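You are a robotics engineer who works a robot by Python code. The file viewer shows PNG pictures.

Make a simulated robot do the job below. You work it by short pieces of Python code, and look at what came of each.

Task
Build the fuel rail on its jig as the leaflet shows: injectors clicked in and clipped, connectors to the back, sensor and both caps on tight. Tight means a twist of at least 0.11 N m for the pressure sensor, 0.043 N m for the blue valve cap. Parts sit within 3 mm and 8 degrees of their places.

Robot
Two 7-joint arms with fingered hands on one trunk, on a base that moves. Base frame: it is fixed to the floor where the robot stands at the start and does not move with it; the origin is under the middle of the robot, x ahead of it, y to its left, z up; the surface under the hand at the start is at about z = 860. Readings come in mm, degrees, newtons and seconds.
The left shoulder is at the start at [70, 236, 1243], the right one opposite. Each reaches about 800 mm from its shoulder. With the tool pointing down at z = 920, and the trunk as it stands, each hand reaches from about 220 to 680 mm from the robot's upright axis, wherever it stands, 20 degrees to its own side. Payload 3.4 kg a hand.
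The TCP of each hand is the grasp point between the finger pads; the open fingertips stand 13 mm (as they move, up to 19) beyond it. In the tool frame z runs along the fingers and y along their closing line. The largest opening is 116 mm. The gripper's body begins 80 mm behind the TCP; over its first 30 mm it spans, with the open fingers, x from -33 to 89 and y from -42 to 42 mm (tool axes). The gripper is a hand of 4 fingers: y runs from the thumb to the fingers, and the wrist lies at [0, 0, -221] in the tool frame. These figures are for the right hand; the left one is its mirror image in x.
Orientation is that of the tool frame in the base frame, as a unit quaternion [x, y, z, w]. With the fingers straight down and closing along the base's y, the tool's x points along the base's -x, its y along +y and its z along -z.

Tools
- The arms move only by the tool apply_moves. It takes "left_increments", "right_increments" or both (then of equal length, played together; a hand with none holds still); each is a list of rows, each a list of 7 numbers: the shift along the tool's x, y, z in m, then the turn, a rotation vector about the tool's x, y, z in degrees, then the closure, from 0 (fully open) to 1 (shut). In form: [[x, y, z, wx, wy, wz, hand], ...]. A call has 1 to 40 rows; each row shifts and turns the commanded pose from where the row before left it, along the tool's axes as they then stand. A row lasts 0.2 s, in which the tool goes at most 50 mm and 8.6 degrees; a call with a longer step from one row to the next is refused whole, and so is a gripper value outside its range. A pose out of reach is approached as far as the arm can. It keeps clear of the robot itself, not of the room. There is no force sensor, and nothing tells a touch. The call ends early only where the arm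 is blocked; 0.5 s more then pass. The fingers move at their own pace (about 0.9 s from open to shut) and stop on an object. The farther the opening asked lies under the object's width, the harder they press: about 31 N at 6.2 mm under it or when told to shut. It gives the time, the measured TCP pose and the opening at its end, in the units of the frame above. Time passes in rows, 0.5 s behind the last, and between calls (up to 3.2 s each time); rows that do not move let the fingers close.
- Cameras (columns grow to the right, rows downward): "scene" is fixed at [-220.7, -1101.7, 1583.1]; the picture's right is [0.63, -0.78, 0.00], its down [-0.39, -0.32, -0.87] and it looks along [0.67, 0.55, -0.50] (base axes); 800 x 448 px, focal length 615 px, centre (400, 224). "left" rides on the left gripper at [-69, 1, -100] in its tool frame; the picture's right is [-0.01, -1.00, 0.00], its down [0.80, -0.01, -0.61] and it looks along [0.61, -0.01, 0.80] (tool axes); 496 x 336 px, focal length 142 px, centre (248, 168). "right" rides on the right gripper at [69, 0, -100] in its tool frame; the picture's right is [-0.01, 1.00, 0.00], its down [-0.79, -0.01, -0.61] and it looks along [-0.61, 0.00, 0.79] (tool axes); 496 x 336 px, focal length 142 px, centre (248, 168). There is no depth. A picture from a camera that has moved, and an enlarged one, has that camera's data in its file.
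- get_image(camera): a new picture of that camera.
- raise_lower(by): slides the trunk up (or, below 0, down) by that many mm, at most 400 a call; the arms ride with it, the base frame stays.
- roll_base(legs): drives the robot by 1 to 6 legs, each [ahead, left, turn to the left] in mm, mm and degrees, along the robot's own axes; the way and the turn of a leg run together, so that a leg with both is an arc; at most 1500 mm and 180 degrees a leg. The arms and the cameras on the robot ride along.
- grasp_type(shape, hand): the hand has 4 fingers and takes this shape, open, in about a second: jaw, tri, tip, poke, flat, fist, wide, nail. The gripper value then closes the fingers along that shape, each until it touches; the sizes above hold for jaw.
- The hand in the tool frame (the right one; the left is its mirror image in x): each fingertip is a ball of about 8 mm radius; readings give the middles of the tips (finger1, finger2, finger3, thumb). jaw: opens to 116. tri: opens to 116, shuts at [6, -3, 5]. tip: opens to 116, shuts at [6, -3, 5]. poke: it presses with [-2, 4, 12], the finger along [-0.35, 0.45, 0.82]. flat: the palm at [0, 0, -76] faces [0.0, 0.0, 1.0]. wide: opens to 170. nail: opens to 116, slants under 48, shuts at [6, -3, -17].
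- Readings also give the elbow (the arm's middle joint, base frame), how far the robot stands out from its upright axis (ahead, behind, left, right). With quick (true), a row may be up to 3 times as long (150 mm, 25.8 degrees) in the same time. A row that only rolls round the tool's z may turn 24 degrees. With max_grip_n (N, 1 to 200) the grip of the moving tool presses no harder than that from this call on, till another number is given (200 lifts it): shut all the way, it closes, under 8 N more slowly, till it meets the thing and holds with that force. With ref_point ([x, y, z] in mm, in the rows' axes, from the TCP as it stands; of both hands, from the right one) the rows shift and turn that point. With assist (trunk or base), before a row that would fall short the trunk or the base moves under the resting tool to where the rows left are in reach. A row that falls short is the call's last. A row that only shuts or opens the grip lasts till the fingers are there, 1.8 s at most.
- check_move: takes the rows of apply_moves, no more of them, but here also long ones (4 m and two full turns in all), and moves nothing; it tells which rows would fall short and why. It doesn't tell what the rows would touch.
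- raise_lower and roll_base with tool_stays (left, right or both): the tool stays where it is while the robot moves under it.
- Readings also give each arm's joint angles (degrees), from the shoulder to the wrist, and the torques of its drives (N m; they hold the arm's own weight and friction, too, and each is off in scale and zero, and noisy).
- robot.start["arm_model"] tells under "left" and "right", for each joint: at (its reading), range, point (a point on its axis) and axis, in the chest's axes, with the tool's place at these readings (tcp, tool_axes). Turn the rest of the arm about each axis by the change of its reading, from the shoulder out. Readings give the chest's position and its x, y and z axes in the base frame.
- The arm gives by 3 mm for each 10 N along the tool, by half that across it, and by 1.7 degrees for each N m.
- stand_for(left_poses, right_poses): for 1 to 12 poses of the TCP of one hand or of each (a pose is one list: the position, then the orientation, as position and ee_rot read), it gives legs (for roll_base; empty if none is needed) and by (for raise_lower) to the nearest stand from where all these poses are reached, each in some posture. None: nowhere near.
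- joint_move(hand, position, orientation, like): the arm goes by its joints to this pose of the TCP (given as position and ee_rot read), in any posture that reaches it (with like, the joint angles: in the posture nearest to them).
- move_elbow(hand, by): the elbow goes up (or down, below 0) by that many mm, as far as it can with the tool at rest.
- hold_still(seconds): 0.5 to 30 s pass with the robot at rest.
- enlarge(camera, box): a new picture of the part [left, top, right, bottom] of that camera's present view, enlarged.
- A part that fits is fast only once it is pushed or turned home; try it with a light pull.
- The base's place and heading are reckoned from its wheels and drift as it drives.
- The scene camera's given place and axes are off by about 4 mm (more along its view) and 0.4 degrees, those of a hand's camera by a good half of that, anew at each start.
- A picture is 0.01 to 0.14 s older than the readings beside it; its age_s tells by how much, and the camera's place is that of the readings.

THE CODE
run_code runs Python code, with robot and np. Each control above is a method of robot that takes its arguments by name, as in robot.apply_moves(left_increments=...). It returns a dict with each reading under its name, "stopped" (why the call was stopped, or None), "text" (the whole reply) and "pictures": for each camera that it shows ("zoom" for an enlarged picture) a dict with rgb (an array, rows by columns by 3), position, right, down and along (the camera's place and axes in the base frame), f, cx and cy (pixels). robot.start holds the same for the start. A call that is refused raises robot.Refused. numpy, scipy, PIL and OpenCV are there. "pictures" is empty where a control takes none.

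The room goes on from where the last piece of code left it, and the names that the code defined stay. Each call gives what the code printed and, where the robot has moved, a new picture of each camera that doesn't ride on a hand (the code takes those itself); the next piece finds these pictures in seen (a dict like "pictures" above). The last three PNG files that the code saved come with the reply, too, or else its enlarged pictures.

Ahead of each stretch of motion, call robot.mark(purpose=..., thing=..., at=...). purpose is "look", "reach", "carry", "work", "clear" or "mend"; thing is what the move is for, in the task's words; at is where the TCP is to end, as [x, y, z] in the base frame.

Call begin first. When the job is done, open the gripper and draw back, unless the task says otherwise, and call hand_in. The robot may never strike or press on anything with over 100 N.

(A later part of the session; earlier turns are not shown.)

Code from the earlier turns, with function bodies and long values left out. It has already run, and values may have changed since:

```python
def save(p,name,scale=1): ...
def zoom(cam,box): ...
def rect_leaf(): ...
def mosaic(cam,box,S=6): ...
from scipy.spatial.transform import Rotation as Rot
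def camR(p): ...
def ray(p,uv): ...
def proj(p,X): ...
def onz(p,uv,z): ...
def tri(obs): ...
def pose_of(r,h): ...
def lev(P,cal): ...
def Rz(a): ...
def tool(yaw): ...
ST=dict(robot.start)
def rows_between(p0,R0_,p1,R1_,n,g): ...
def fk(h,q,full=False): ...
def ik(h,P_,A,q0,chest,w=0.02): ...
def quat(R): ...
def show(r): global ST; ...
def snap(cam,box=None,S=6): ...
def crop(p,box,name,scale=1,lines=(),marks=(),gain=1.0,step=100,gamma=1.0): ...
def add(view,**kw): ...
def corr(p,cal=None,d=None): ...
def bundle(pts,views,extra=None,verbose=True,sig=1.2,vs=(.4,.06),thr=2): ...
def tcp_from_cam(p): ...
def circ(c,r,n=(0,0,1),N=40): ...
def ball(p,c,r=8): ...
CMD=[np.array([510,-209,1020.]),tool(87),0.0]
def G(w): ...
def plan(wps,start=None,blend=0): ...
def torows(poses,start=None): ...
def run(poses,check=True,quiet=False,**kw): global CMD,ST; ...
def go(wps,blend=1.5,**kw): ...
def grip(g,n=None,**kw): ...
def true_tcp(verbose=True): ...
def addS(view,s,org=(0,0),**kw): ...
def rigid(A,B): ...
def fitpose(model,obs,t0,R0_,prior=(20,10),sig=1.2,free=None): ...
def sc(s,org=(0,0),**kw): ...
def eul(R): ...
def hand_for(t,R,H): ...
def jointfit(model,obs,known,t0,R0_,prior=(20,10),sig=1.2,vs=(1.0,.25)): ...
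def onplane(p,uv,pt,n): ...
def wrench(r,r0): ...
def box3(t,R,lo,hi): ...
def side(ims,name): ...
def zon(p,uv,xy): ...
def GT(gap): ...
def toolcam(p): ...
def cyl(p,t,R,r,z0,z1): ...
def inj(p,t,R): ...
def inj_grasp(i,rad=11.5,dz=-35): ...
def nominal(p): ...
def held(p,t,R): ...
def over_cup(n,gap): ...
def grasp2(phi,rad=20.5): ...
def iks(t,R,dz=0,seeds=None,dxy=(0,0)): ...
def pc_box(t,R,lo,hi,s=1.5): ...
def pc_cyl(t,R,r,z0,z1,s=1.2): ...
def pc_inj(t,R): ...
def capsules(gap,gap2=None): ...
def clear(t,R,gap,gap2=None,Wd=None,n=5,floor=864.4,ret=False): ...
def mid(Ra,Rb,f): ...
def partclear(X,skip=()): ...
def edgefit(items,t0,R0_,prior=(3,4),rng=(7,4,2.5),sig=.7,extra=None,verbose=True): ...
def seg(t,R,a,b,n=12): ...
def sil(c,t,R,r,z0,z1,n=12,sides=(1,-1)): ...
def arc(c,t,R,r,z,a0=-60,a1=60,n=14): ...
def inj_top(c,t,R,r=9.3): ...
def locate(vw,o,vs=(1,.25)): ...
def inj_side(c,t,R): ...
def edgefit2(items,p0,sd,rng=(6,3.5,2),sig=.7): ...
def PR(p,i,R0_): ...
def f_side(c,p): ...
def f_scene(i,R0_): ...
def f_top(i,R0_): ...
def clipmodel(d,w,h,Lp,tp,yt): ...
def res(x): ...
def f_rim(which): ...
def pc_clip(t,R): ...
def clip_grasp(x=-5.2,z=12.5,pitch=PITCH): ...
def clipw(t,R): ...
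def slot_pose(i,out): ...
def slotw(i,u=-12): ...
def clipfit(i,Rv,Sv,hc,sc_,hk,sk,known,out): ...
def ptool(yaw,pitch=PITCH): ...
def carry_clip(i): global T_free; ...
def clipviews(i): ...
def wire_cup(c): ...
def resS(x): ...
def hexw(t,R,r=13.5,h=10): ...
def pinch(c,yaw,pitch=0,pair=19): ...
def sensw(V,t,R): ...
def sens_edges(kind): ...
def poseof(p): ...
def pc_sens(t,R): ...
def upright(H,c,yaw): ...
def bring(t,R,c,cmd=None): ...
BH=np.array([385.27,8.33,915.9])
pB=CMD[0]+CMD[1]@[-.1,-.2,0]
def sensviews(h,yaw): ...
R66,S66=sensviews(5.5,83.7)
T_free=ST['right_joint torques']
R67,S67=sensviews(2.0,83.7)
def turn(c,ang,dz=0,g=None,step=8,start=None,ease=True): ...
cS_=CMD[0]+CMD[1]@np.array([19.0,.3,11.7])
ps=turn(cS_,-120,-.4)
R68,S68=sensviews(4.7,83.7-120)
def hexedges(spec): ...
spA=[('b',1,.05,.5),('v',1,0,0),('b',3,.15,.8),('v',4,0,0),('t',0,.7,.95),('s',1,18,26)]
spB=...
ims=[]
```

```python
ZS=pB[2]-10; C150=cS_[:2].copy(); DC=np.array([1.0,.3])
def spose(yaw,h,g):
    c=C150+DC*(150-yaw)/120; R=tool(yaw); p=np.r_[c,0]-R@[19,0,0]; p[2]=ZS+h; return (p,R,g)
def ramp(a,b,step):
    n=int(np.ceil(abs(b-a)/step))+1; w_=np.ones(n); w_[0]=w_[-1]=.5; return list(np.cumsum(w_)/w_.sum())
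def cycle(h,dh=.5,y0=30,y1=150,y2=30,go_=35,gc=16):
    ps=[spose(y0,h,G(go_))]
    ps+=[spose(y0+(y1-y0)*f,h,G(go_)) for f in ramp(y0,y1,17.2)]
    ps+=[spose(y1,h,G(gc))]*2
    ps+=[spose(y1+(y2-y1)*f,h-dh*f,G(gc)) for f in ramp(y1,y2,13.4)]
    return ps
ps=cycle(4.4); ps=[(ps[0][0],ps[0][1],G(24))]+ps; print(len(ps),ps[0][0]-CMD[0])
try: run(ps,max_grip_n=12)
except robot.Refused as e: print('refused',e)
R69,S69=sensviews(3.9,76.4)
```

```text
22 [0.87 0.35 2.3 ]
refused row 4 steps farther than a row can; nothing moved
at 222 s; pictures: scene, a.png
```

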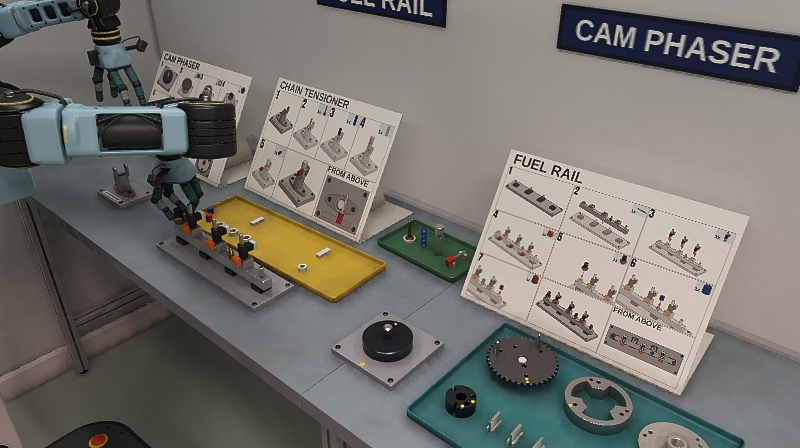

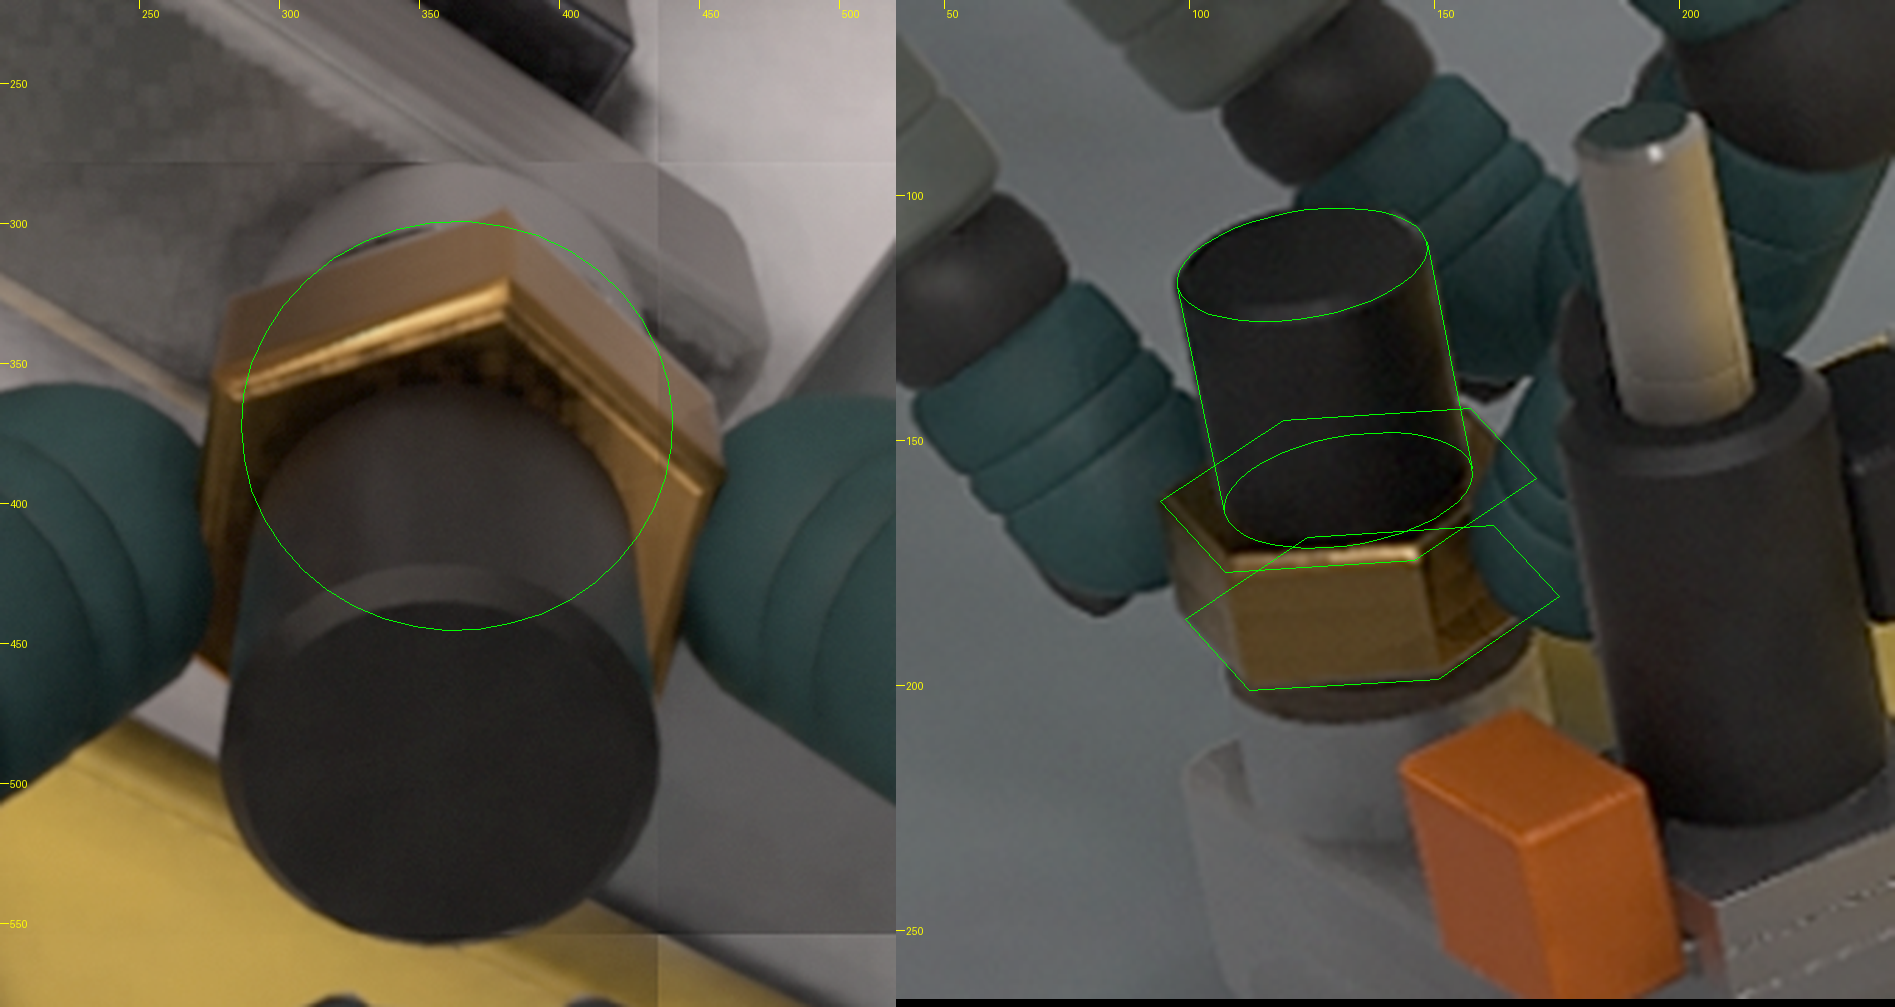

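```python
a_,b_=spose(150,0,0),spose(30,0,0)
REF=np.r_[np.linalg.solve((a_[1]-b_[1])[:2,:2],(b_[0]-a_[0])[:2]),0]; CEN=(a_[0]+a_[1]@REF)[:2]; print(REF,CEN)
def spose(yaw,h,g):
    R=tool(yaw); p=np.r_[CEN,0]-R@REF; p[2]=ZS+h; return (p,R,g)
def run_ref(poses,ref,quiet=False,**kw):
    global CMD,ST
    rows=[]; p,R,_=CMD
    for p1_,R1_,g in poses:
        d=R.T@((p1_+R1_@ref)-(p+R@ref))/1000; w_=np.degrees(Rot.from_matrix(R.T@R1_).as_rotvec())
        rows.append([float(np.round(x,7))+0. for x in (*d,*w_,g)]); p,R=p1_,R1_
    r=robot.apply_moves(right_increments=rows,ref_point=[float(x) for x in ref],**kw); CMD=list(poses[-1]); ST=r
    if r['stopped']: print(r['text']); raise Exception('stopped')
    if not quiet: show(r)
    return r
def cycle(h,dh=.5,y0=30,y1=150,y2=30,go_=35,gc=16):
    ps=[spose(y0,h,G(go_))]
    ps+=[spose(y0+(y1-y0)*f,h,G(go_)) for f in ramp(y0,y1,17.2)]
    ps+=[spose(y1,h,G(gc)),spose(y1,h-dh,G(gc))]
    ps+=[spose(y1+(y2-y1)*f,h-dh,G(gc)) for f in ramp(y1,y2,13.4)]
    return ps
ps=cycle(4.4); ps=[(ps[0][0],ps[0][1],G(24))]+ps
try: run_ref(ps,REF,max_grip_n=12)
except robot.Refused as e: print('refused',e)
R69,S69=sensviews(3.9,76.4)
```

```text
[19.58 -0.17  0.  ] [384.37   6.39]
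refused row 4 steps farther than a row can; nothing moved
at 222 s; pictures: scene, a.png
```

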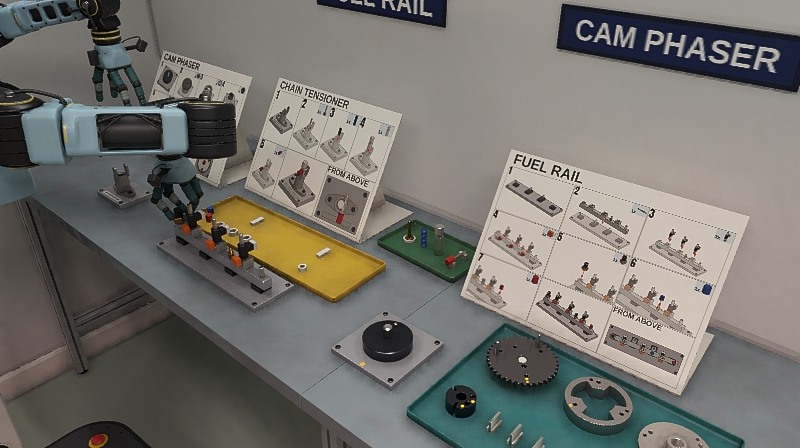

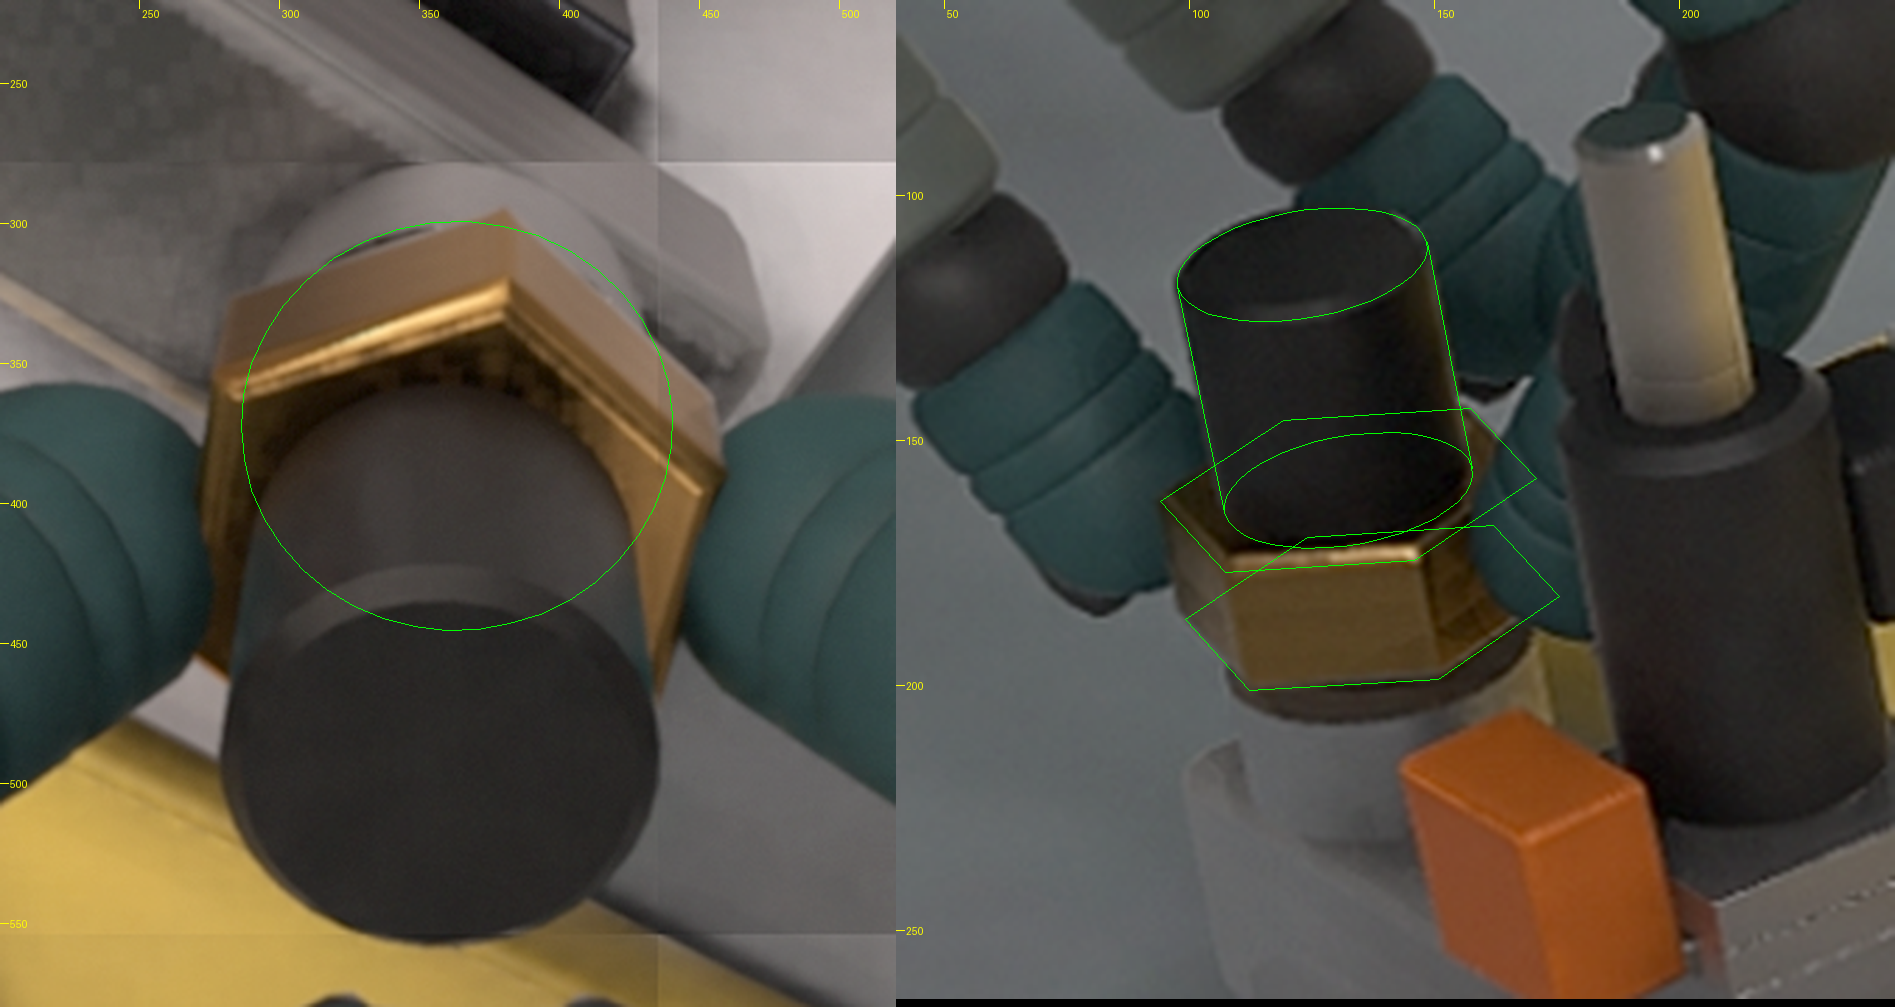

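```python
def cycle(h,dh=.5,y0=30,y1=150,y2=30,go_=35,gc=16):
    ps=[spose(y0,h,G(go_))]
    ps+=[spose(y0+(y1-y0)*f,h,G(go_)) for f in ramp(y0,y1,8.58)]
    ps+=[spose(y1,h,G(gc))]
    ps+=[spose(y1+(y2-y1)*f,h-dh*f,G(gc)) for f in ramp(y1,y2,8.58)]
    return ps
ps=cycle(4.4); ps=[(ps[0][0],ps[0][1],G(24))]+ps; ps.insert(18,ps[17]); print(len(ps))
run(ps,max_grip_n=12); print(wrench(ST,T_free))
R69,S69=sensviews(3.9,76.4)
spC=[('b',1,.05,.5),('v',1,0,0),('b',3,.15,.6),('b',2,.15,.85),('s',1,18,26),('s',-1,18,26),('top',0,100,260)]
def sensfit(V,h,y0):
    p_,e=edgefit2([(V,hexedges(spC))],[0,0,h,y0],[.25,.25,1,6],rng=(7,4,2)); print(p_,e); return p_
p_=sensfit(S69,3.9,76)
```

```text
34
stopped None; time 230.6; right_position [402.2, 17.3, 932.2]; right_grip_width 18.6; right_joint angles [84.4, 42.1, -101.3, 118.8, -101.3, 78.8, 138.2]; right_joint torques [10.28, 0.34, 4.42, 1.02, 0.05, -0.19, -0.01]; right_fingertips [[19.0, 18.8, 5.7], [-18.8, 7.7, 1.1], [-18.8, -7.7, 1.0], [18.4, -16.4, 4.1]]; yaw/tilt [30.13 -0.11  0.03]
[-0.11  0.09  1.75  0.32  0.22 -0.05]
  resid [-0.0, -0.2, -0.4, -0.5, -0.5, 0.3, -0.7]
[-0.63  0.07  4.05 73.76] [0.16 0.27 0.18 1.34]
at 231 s; pictures: scene, a.png
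```

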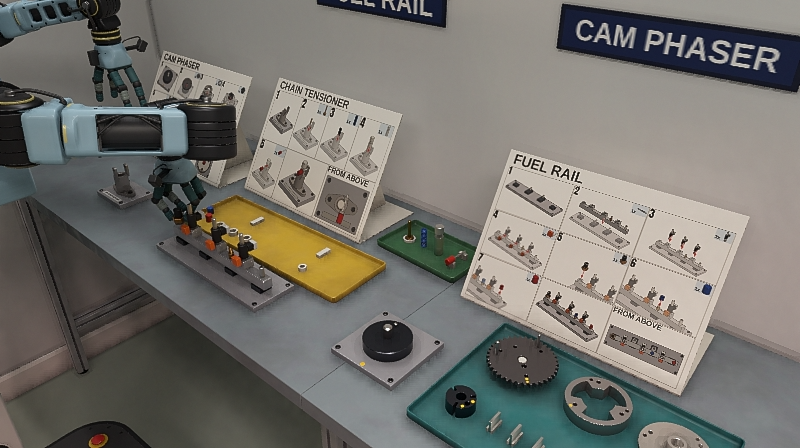

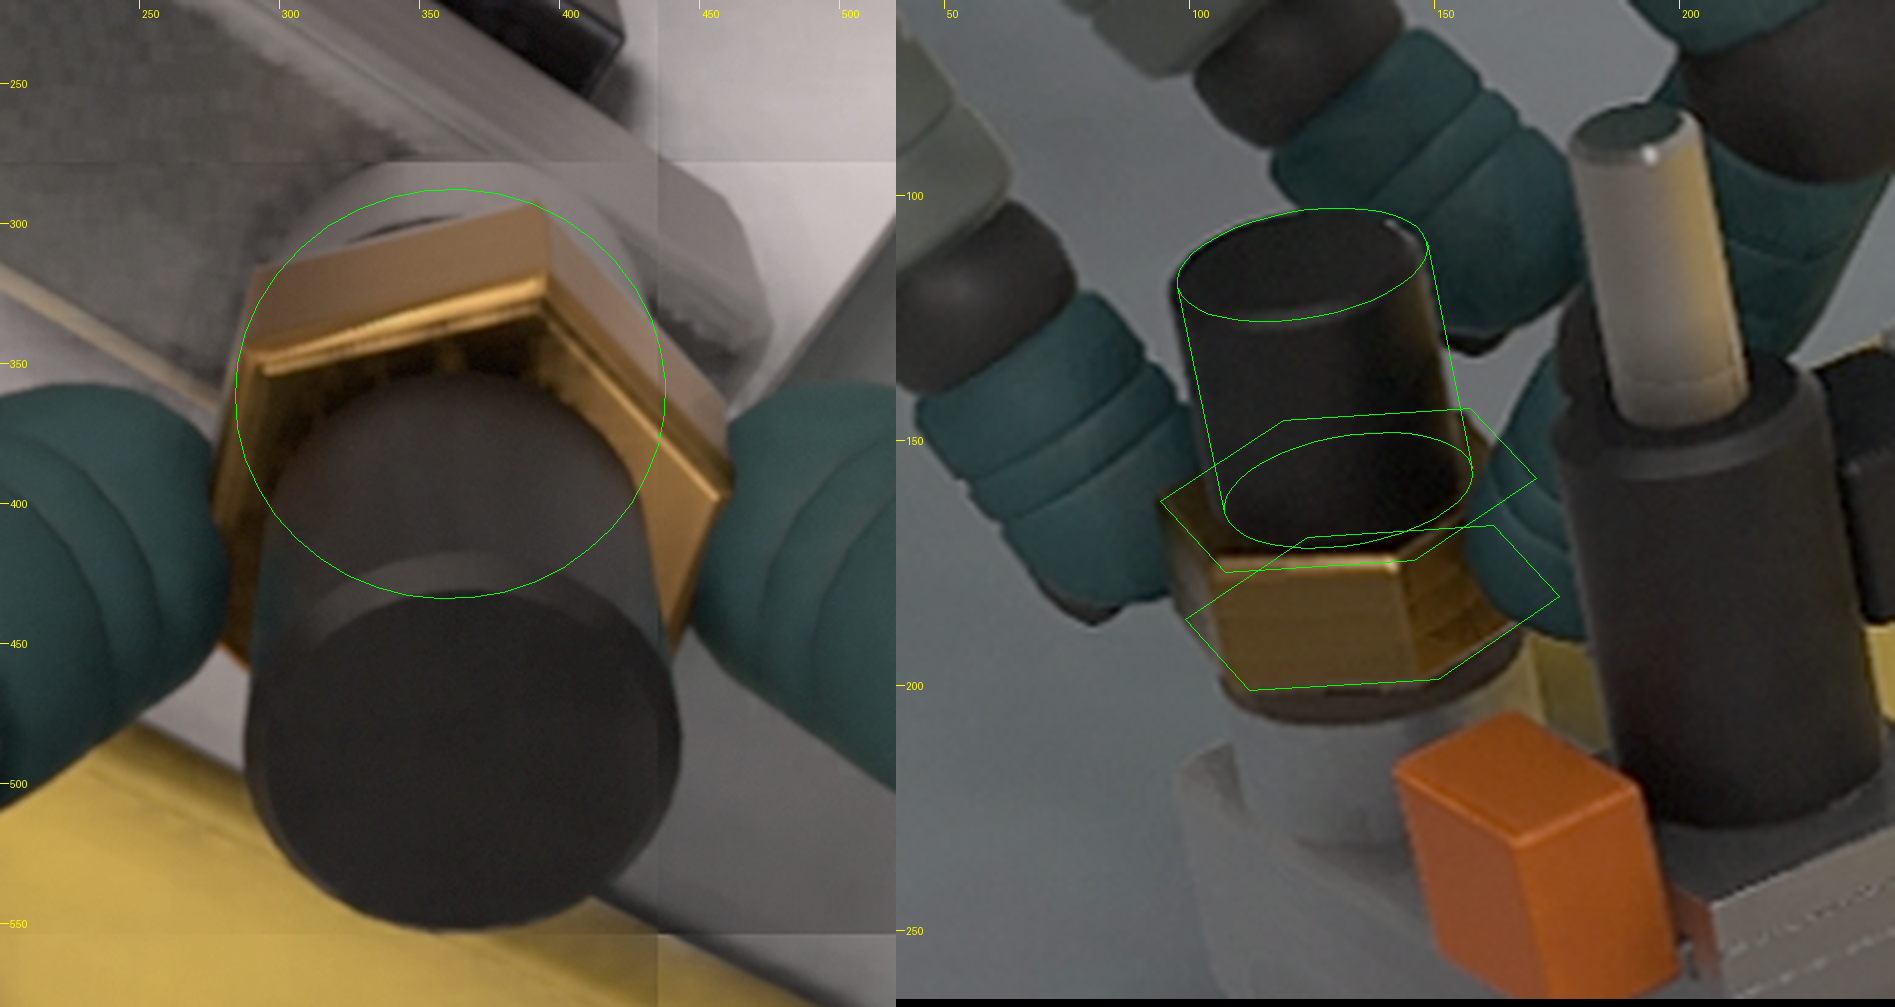

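```python
CEN=CEN+[-.3,.2]
LOG=[]
def stroke(h,yaw0,**k):
    ps=cycle(h,**k); ps.insert(17,ps[16]) if 0 else None
    run(ps,quiet=True); w_=wrench(ST,T_free); 
    Rv,Sv=sensviews(h-.4,yaw0); p_=sensfit(Sv,h-.4,yaw0); LOG.append((p_,w_,ST['right_joint torques'][6],Rv,Sv)); print('tips',ST['right_fingertips'][0],ST['right_fingertips'][3],'wrench',w_,'t7',ST['right_joint torques'][6]); return p_
p_=stroke(4.0,73,dh=.4); p_=stroke(3.6,p_[3],dh=.4)
```

```text
resid [-0.4, -0.5, -0.3, -0.1, -0.3, 0.4, -1.0]
[-0.08 -0.01  3.75 70.62] [0.14 0.22 0.15 1.21]
tips [19.1, 17.0, 4.9] [19.3, -18.5, 3.8] wrench [-0.09 -0.17  1.96  0.3   0.19 -0.03] t7 -0.03
  resid [-0.6, -0.2, -0.0, -0.5, -0.2, 0.3, -1.3]
[-0.66  0.07  3.37 69.44] [0.17 0.27 0.18 1.25]
tips [19.4, 17.7, 4.2] [19.0, -17.7, 3.5] wrench [-1.53  1.35  2.11  0.3   0.02 -0.07] t7 0.02
at 248 s; pictures: scene, a.png
```

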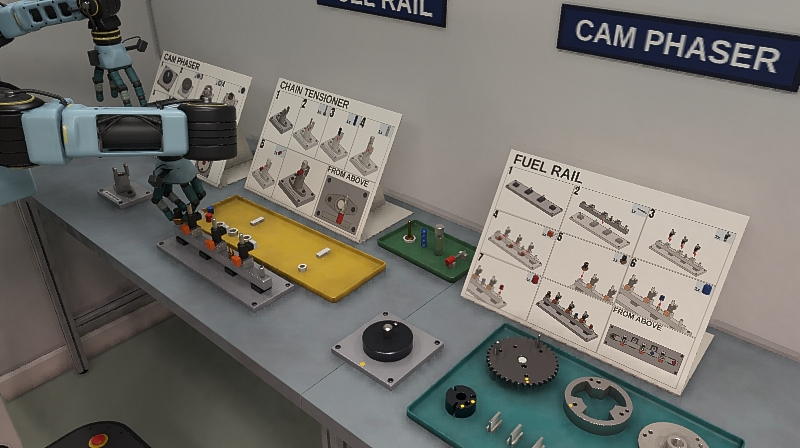

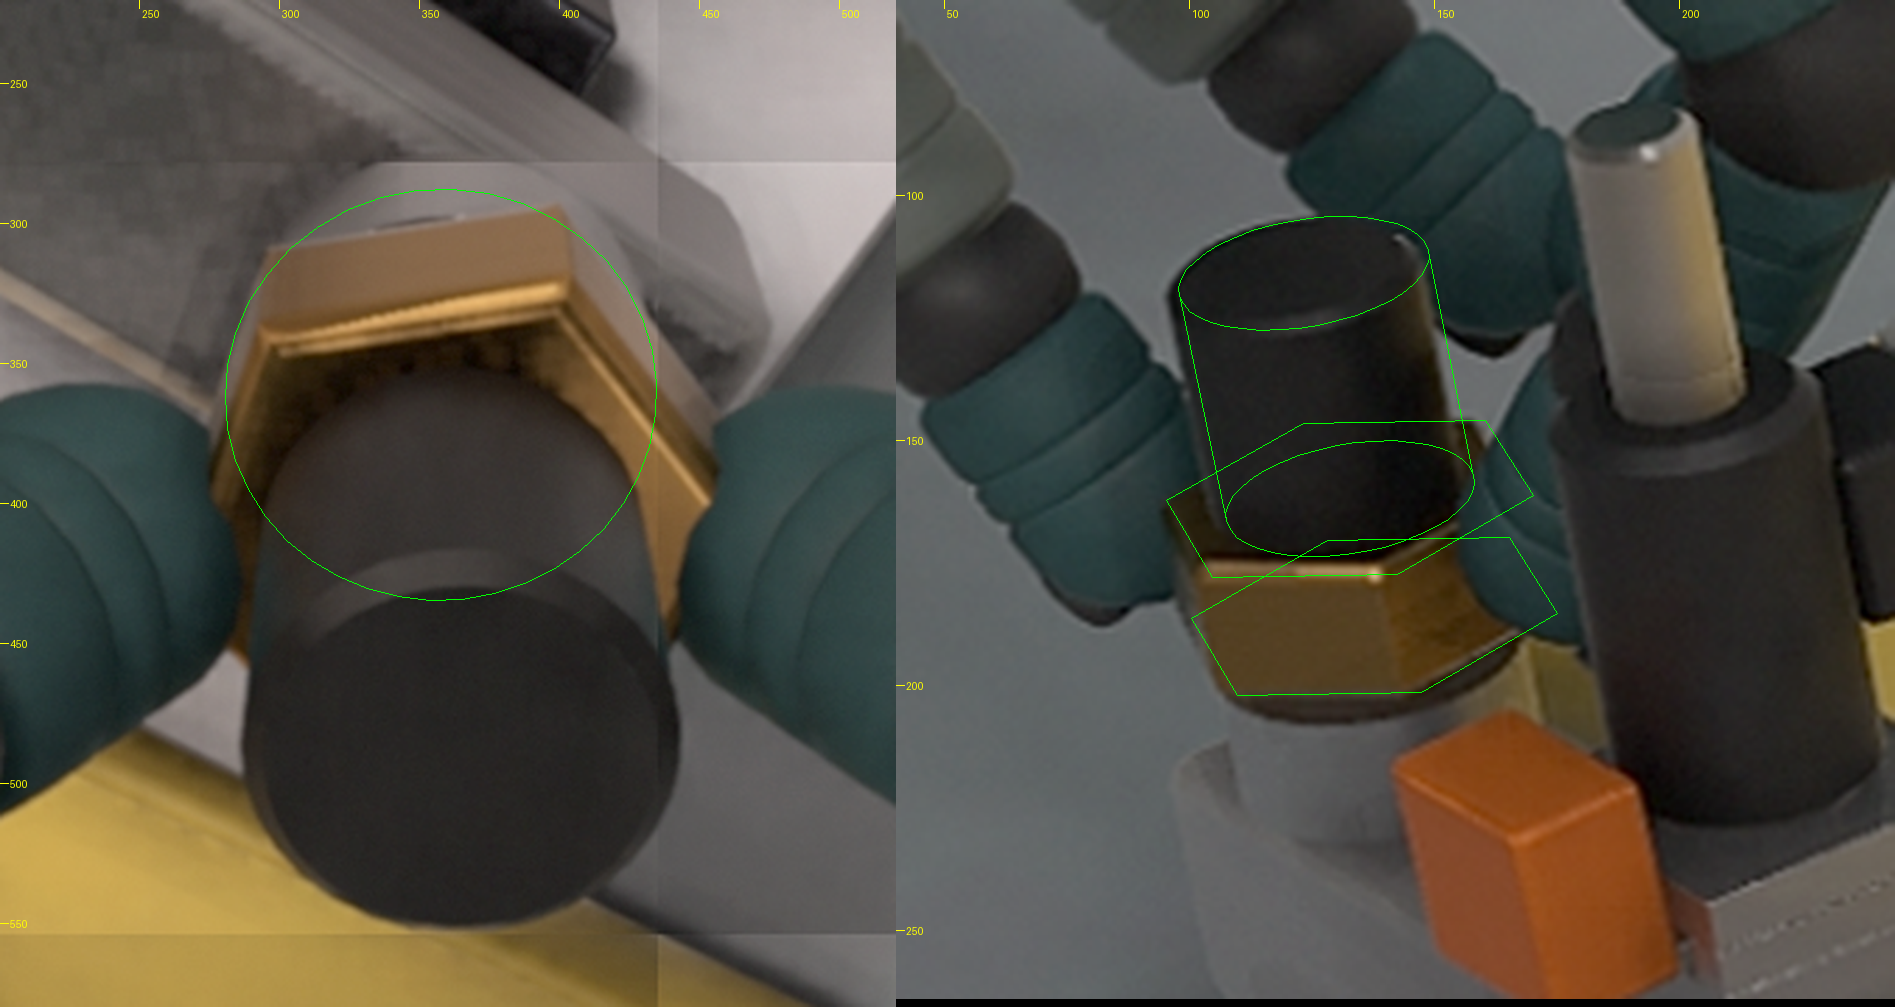

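```python
h=3.35
for k in range(4):
    y_prev=p_[3]; p_=stroke(h,y_prev,dh=.35); h-=.335
    if LOG[-1][2]>.09 or abs(p_[3]-y_prev)>6 or abs(p_[2]-h)>.5: print('change'); break
```

```text
resid [0.4, -0.1, -0.3, -0.6, -0.1, 0.8, -1.1]
[-0.88  0.07  3.09 67.46] [0.17 0.27 0.18 1.15]
tips [19.4, 17.7, 4.2] [19.0, -17.7, 3.5] wrench [-0.05  2.93  1.53  0.3   0.06 -0.07] t7 0.02
  resid [0.1, -0.3, 0.0, -0.3, 0.8, 0.4, -1.5]
[-1.46  0.11  2.36 58.54] [0.18 0.3  0.2  1.01]
tips [19.5, 18.0, 3.8] [19.1, -17.4, 4.6] wrench [-0.17  4.1  -0.73  0.25  0.14 -0.1 ] t7 0.05
change
at 266 s; pictures: scene, a.png
```

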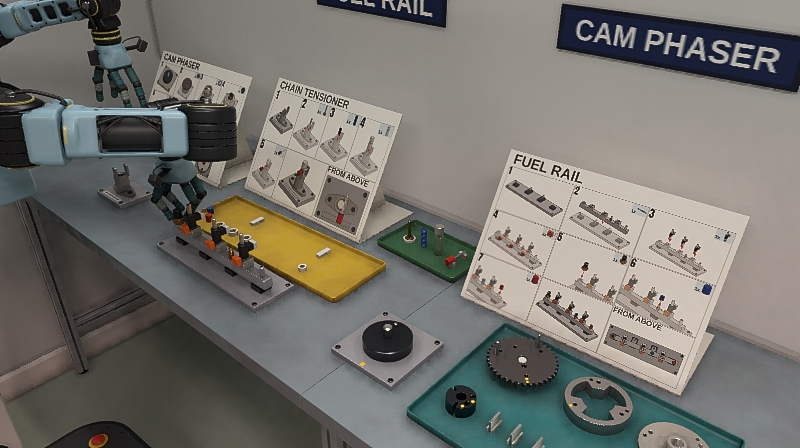

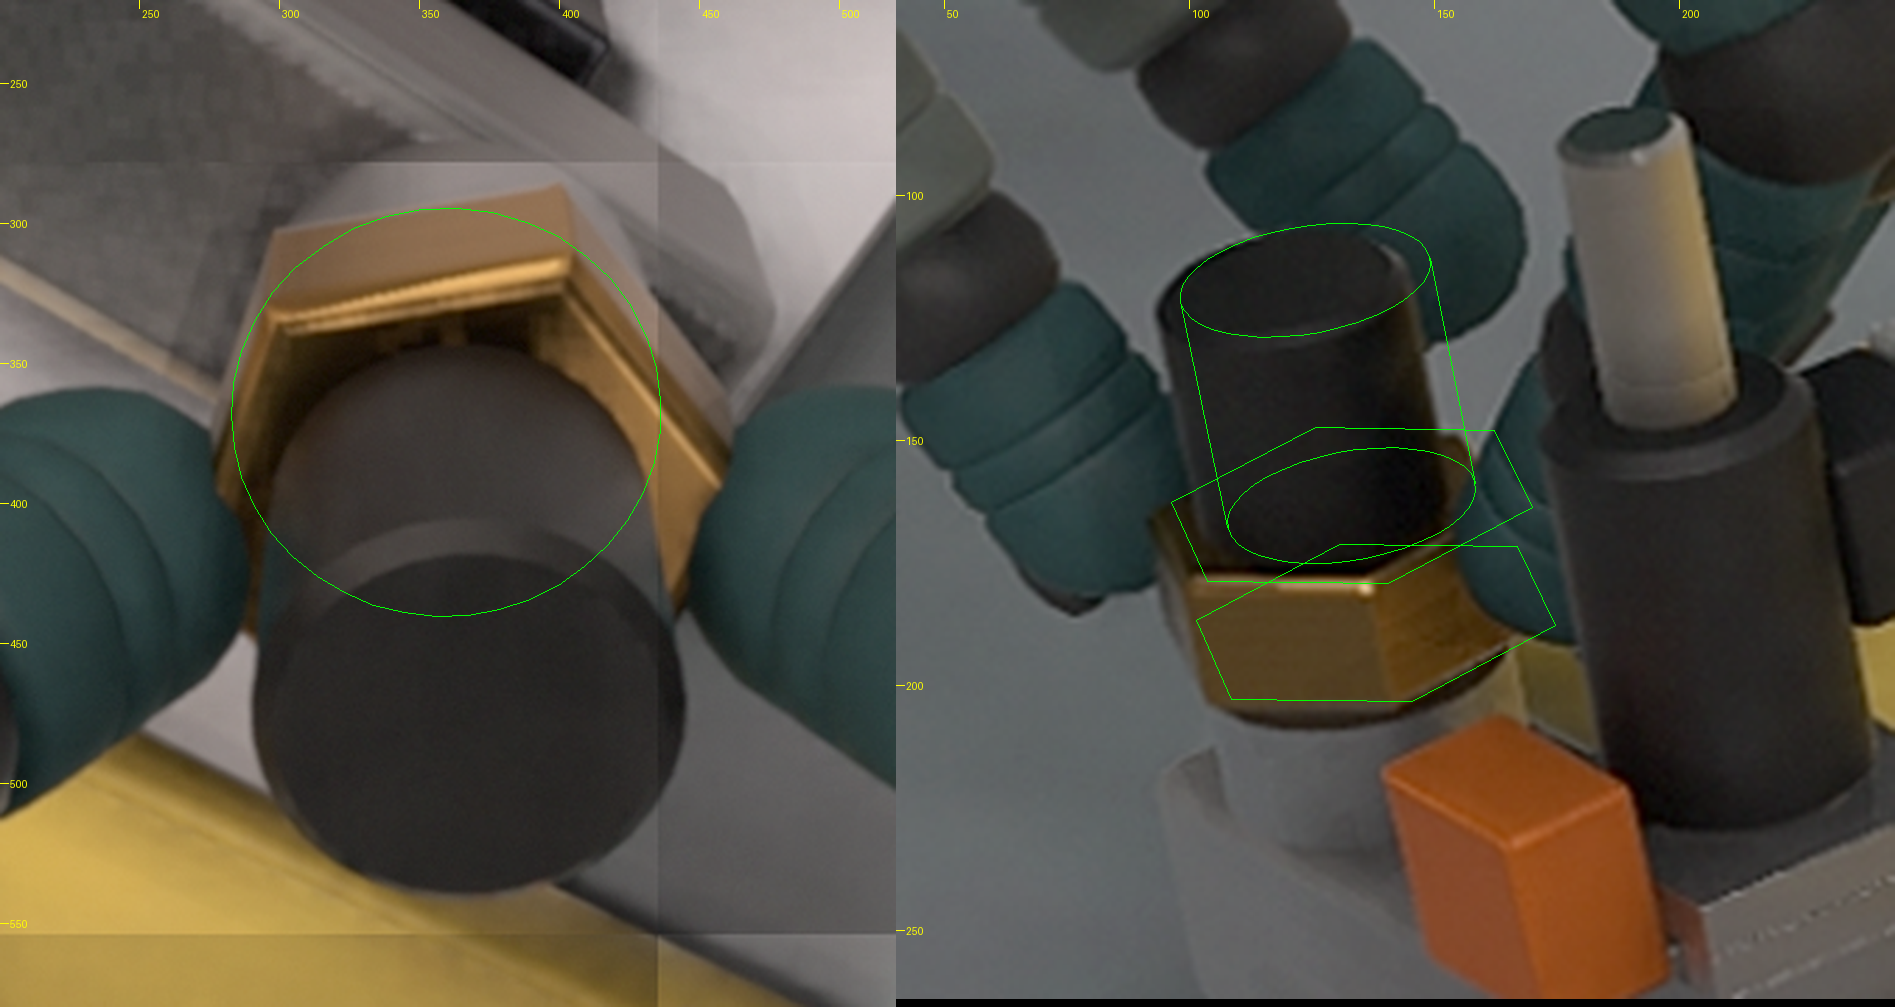

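```python
def sens_scene(c,p):
    out=hexedges([('b',3,.15,.5),('b',2,.15,.85),('v',3,0,0),('s',1,16,26),('s',-1,16,26),('top',0,110,250)])(c,p); t=BH+[p[0],p[1],0]
    return out+[arc(c,t,np.eye(3),11,0,-25,25)]+sil(c,t,np.eye(3),11,-5.5,-2.5,sides=(-1,))
def sensfit(V,h,y0,x0=-.7):
    p_,e=edgefit2([(V,sens_scene)],[x0,0,h,y0],[1,.3,.6,6],rng=(6,4,2)); print(p_,e); return p_
for L_,h_ in zip(LOG,(3.7,3.35,3.0,2.7)): p_=sensfit(L_[4],h_,70)
crop(LOG[-1][4],[70,90,190,240],'a.png',7,gamma=.55,step=10,lines=sens_scene(corr(LOG[-1][4]),p_))
```

```text
resid [-0.4, -0.2, 0.1, 0.1, 0.2, -0.8, 0.2, -0.1]
[ 0.12  0.57  3.48 71.04] [0.12 0.18 0.13 0.51]
  resid [-0.2, -0.3, 0.0, -0.3, 0.7, -0.9, 0.2, -0.8]
[-0.64  0.72  3.05 69.98] [0.12 0.18 0.13 0.53]
  resid [-0.2, -0.4, 0.0, -0.2, 0.6, -1.1, 0.1, -1.6]
[-0.69  0.75  2.71 69.34] [0.12 0.18 0.13 0.52]
  resid [-0.1, -0.6, -0.1, 0.0, 0.8, -1.1, 0.1, -1.1]
[-1.7   0.73  2.33 70.28] [0.12 0.18 0.13 0.54]
at 266 s; pictures: a.png
```

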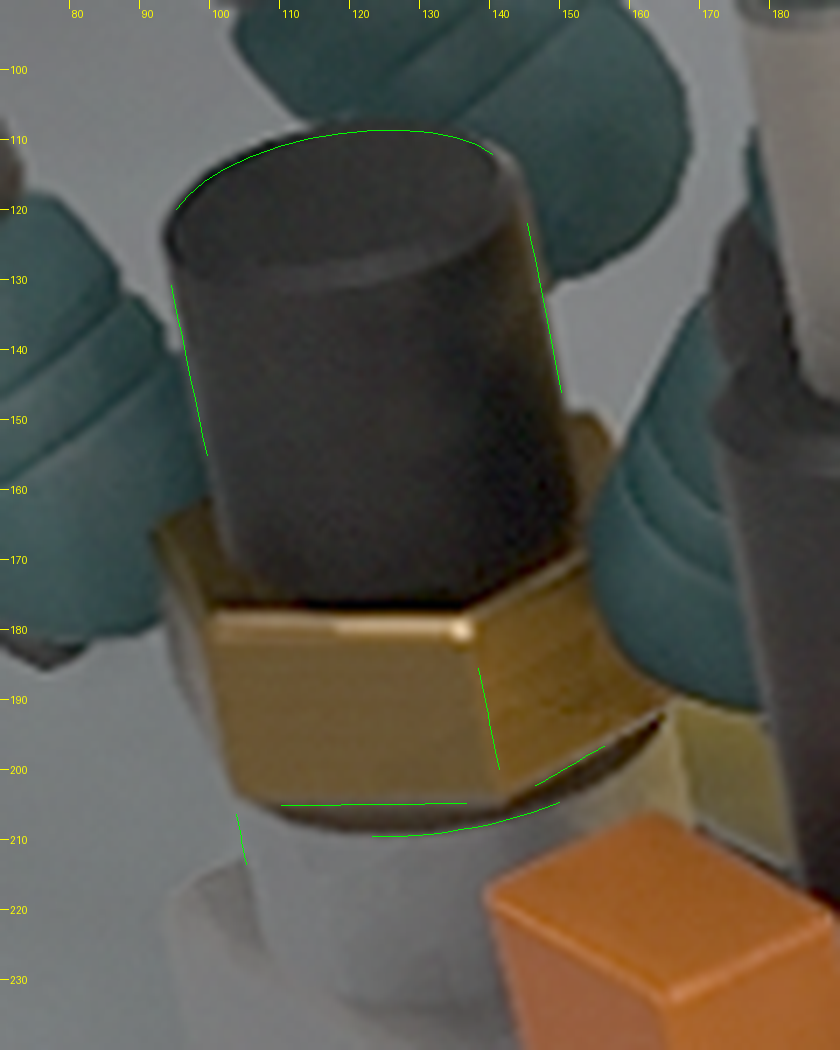

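```python
CEN=CEN+[-.2,-.3]
def stroke(h,yaw0,**k):
    run(cycle(h-.3,**k),quiet=True); w_=wrench(ST,T_free)
    Rv,Sv=sensviews(h-.4,yaw0); p_=sensfit(Sv,h-.38,yaw0); LOG.append((p_,w_,ST['right_joint torques'][6],Rv,Sv)); print('tips',ST['right_fingertips'][0],ST['right_fingertips'][3],'wrench',w_,'t7',ST['right_joint torques'][6]); return p_
h=2.33
for k in range(4):
    y_prev=p_[3]; p_=stroke(h,y_prev,dh=.38); h-=.38
    if LOG[-1][2]>.11 or abs(p_[3]-y_prev)>6 or abs(p_[2]-h)>.4: print('change'); break
```

```text
resid [-0.1, -0.3, -0.1, 0.3, 0.1, -1.7, 0.1, -0.4]
[-1.33  0.59  0.87 71.74] [0.12 0.19 0.14 0.56]
tips [19.7, 17.5, 5.1] [19.3, -17.6, 5.2] wrench [ 0.34  3.65 -0.47  0.4   0.15 -0.06] t7 0.0
change
at 274 s; pictures: scene, a.png
```

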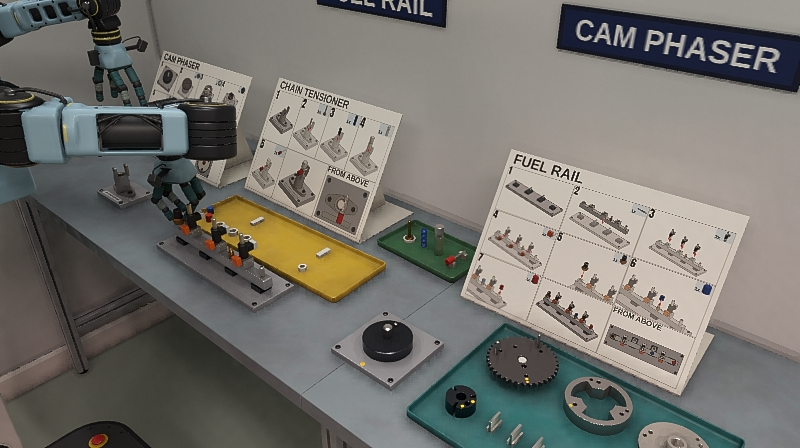

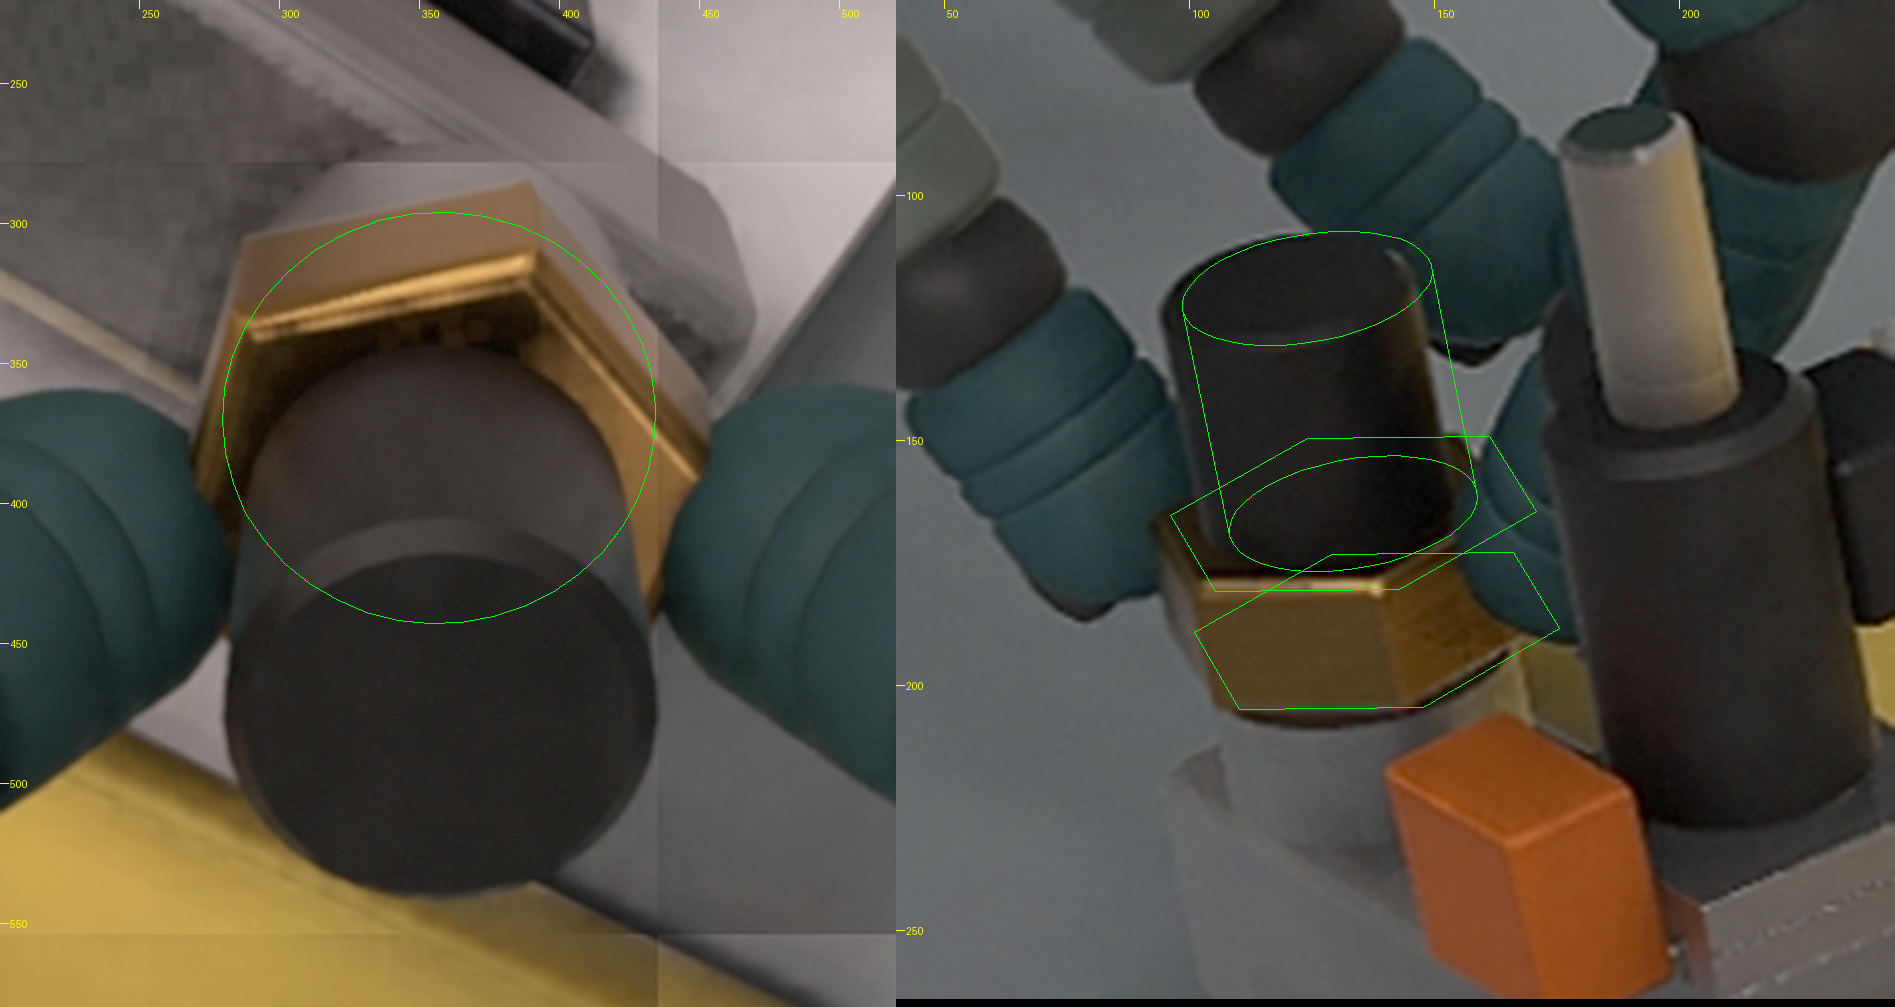

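```python
CEN=CEN+[-.5,0]; REF=np.array([19.3,-.1,0])
def sens_scene(c,p):
    t=BH+[p[0],p[1],0]
    return hexedges([('v',3,0,0),('s',1,16,26),('s',-1,16,26),('top',0,110,250)])(c,p)+[arc(c,BH+p[:3],np.eye(3),8.8,27.6,-25,25)]+sil(c,t,np.eye(3),11,-6,-3.5,sides=(-1,))
def sensfit(V,h,y0,x0=-1):
    p_,e=edgefit2([(V,sens_scene)],[x0,.6,h,y0],[1,.15,.6,8],rng=(6,4,2)); print(p_,e); return p_
for L_,h_ in zip(LOG[-3:],(2.7,2.33,1.95)): p_=sensfit(L_[4],h_,70)
h=1.95
for k in range(3):
    y_prev=p_[3]; p_=stroke(h,y_prev,dh=.38); h-=.38
    if LOG[-1][2]>.11 or abs(p_[3]-y_prev)>6: print('change'); break
```

```text
resid [-0.0, -0.2, 0.8, 0.4, 0.5, -0.5]
[-0.67  0.61  3.51 68.81] [0.12 0.15 0.13 0.53]
  resid [-0.0, 0.1, 0.8, 0.6, 0.5, -0.7]
[-1.77  0.63  3.15 70.36] [0.12 0.15 0.13 0.55]
  resid [-0.0, -0.0, 0.2, 0.4, 0.4, -0.1]
[-1.31  0.62  2.8  71.8 ] [0.12 0.15 0.13 0.51]
  resid [-0.1, -0.3, 0.9, 0.6, 0.5, -1.1]
[-0.95  0.62  2.53 70.05] [0.12 0.15 0.13 0.55]
tips [19.2, 16.8, 4.8] [19.0, -17.9, 3.8] wrench [-1.85  2.02  2.06  0.33  0.1  -0.06] t7 0.01
  resid [-0.1, 0.2, 0.7, 0.4, 0.3, -0.5]
[-1.7   0.62  2.12 69.  ] [0.12 0.15 0.13 0.56]
tips [19.0, 18.6, 4.1] [19.0, -16.2, 4.1] wrench [-2.99  4.11  1.6   0.3   0.08 -0.12] t7 0.07
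  resid [0.5, 0.1, 0.8, 0.5, 0.6, -0.3]
[-1.5   0.63  1.8  67.8 ] [0.12 0.15 0.13 0.74]
tips [19.5, 16.5, 5.3] [19.4, -18.4, 3.7] wrench [-2.33  4.25  1.58  0.12  0.15 -0.1 ] t7 0.05
at 301 s; pictures: scene, a.png
```

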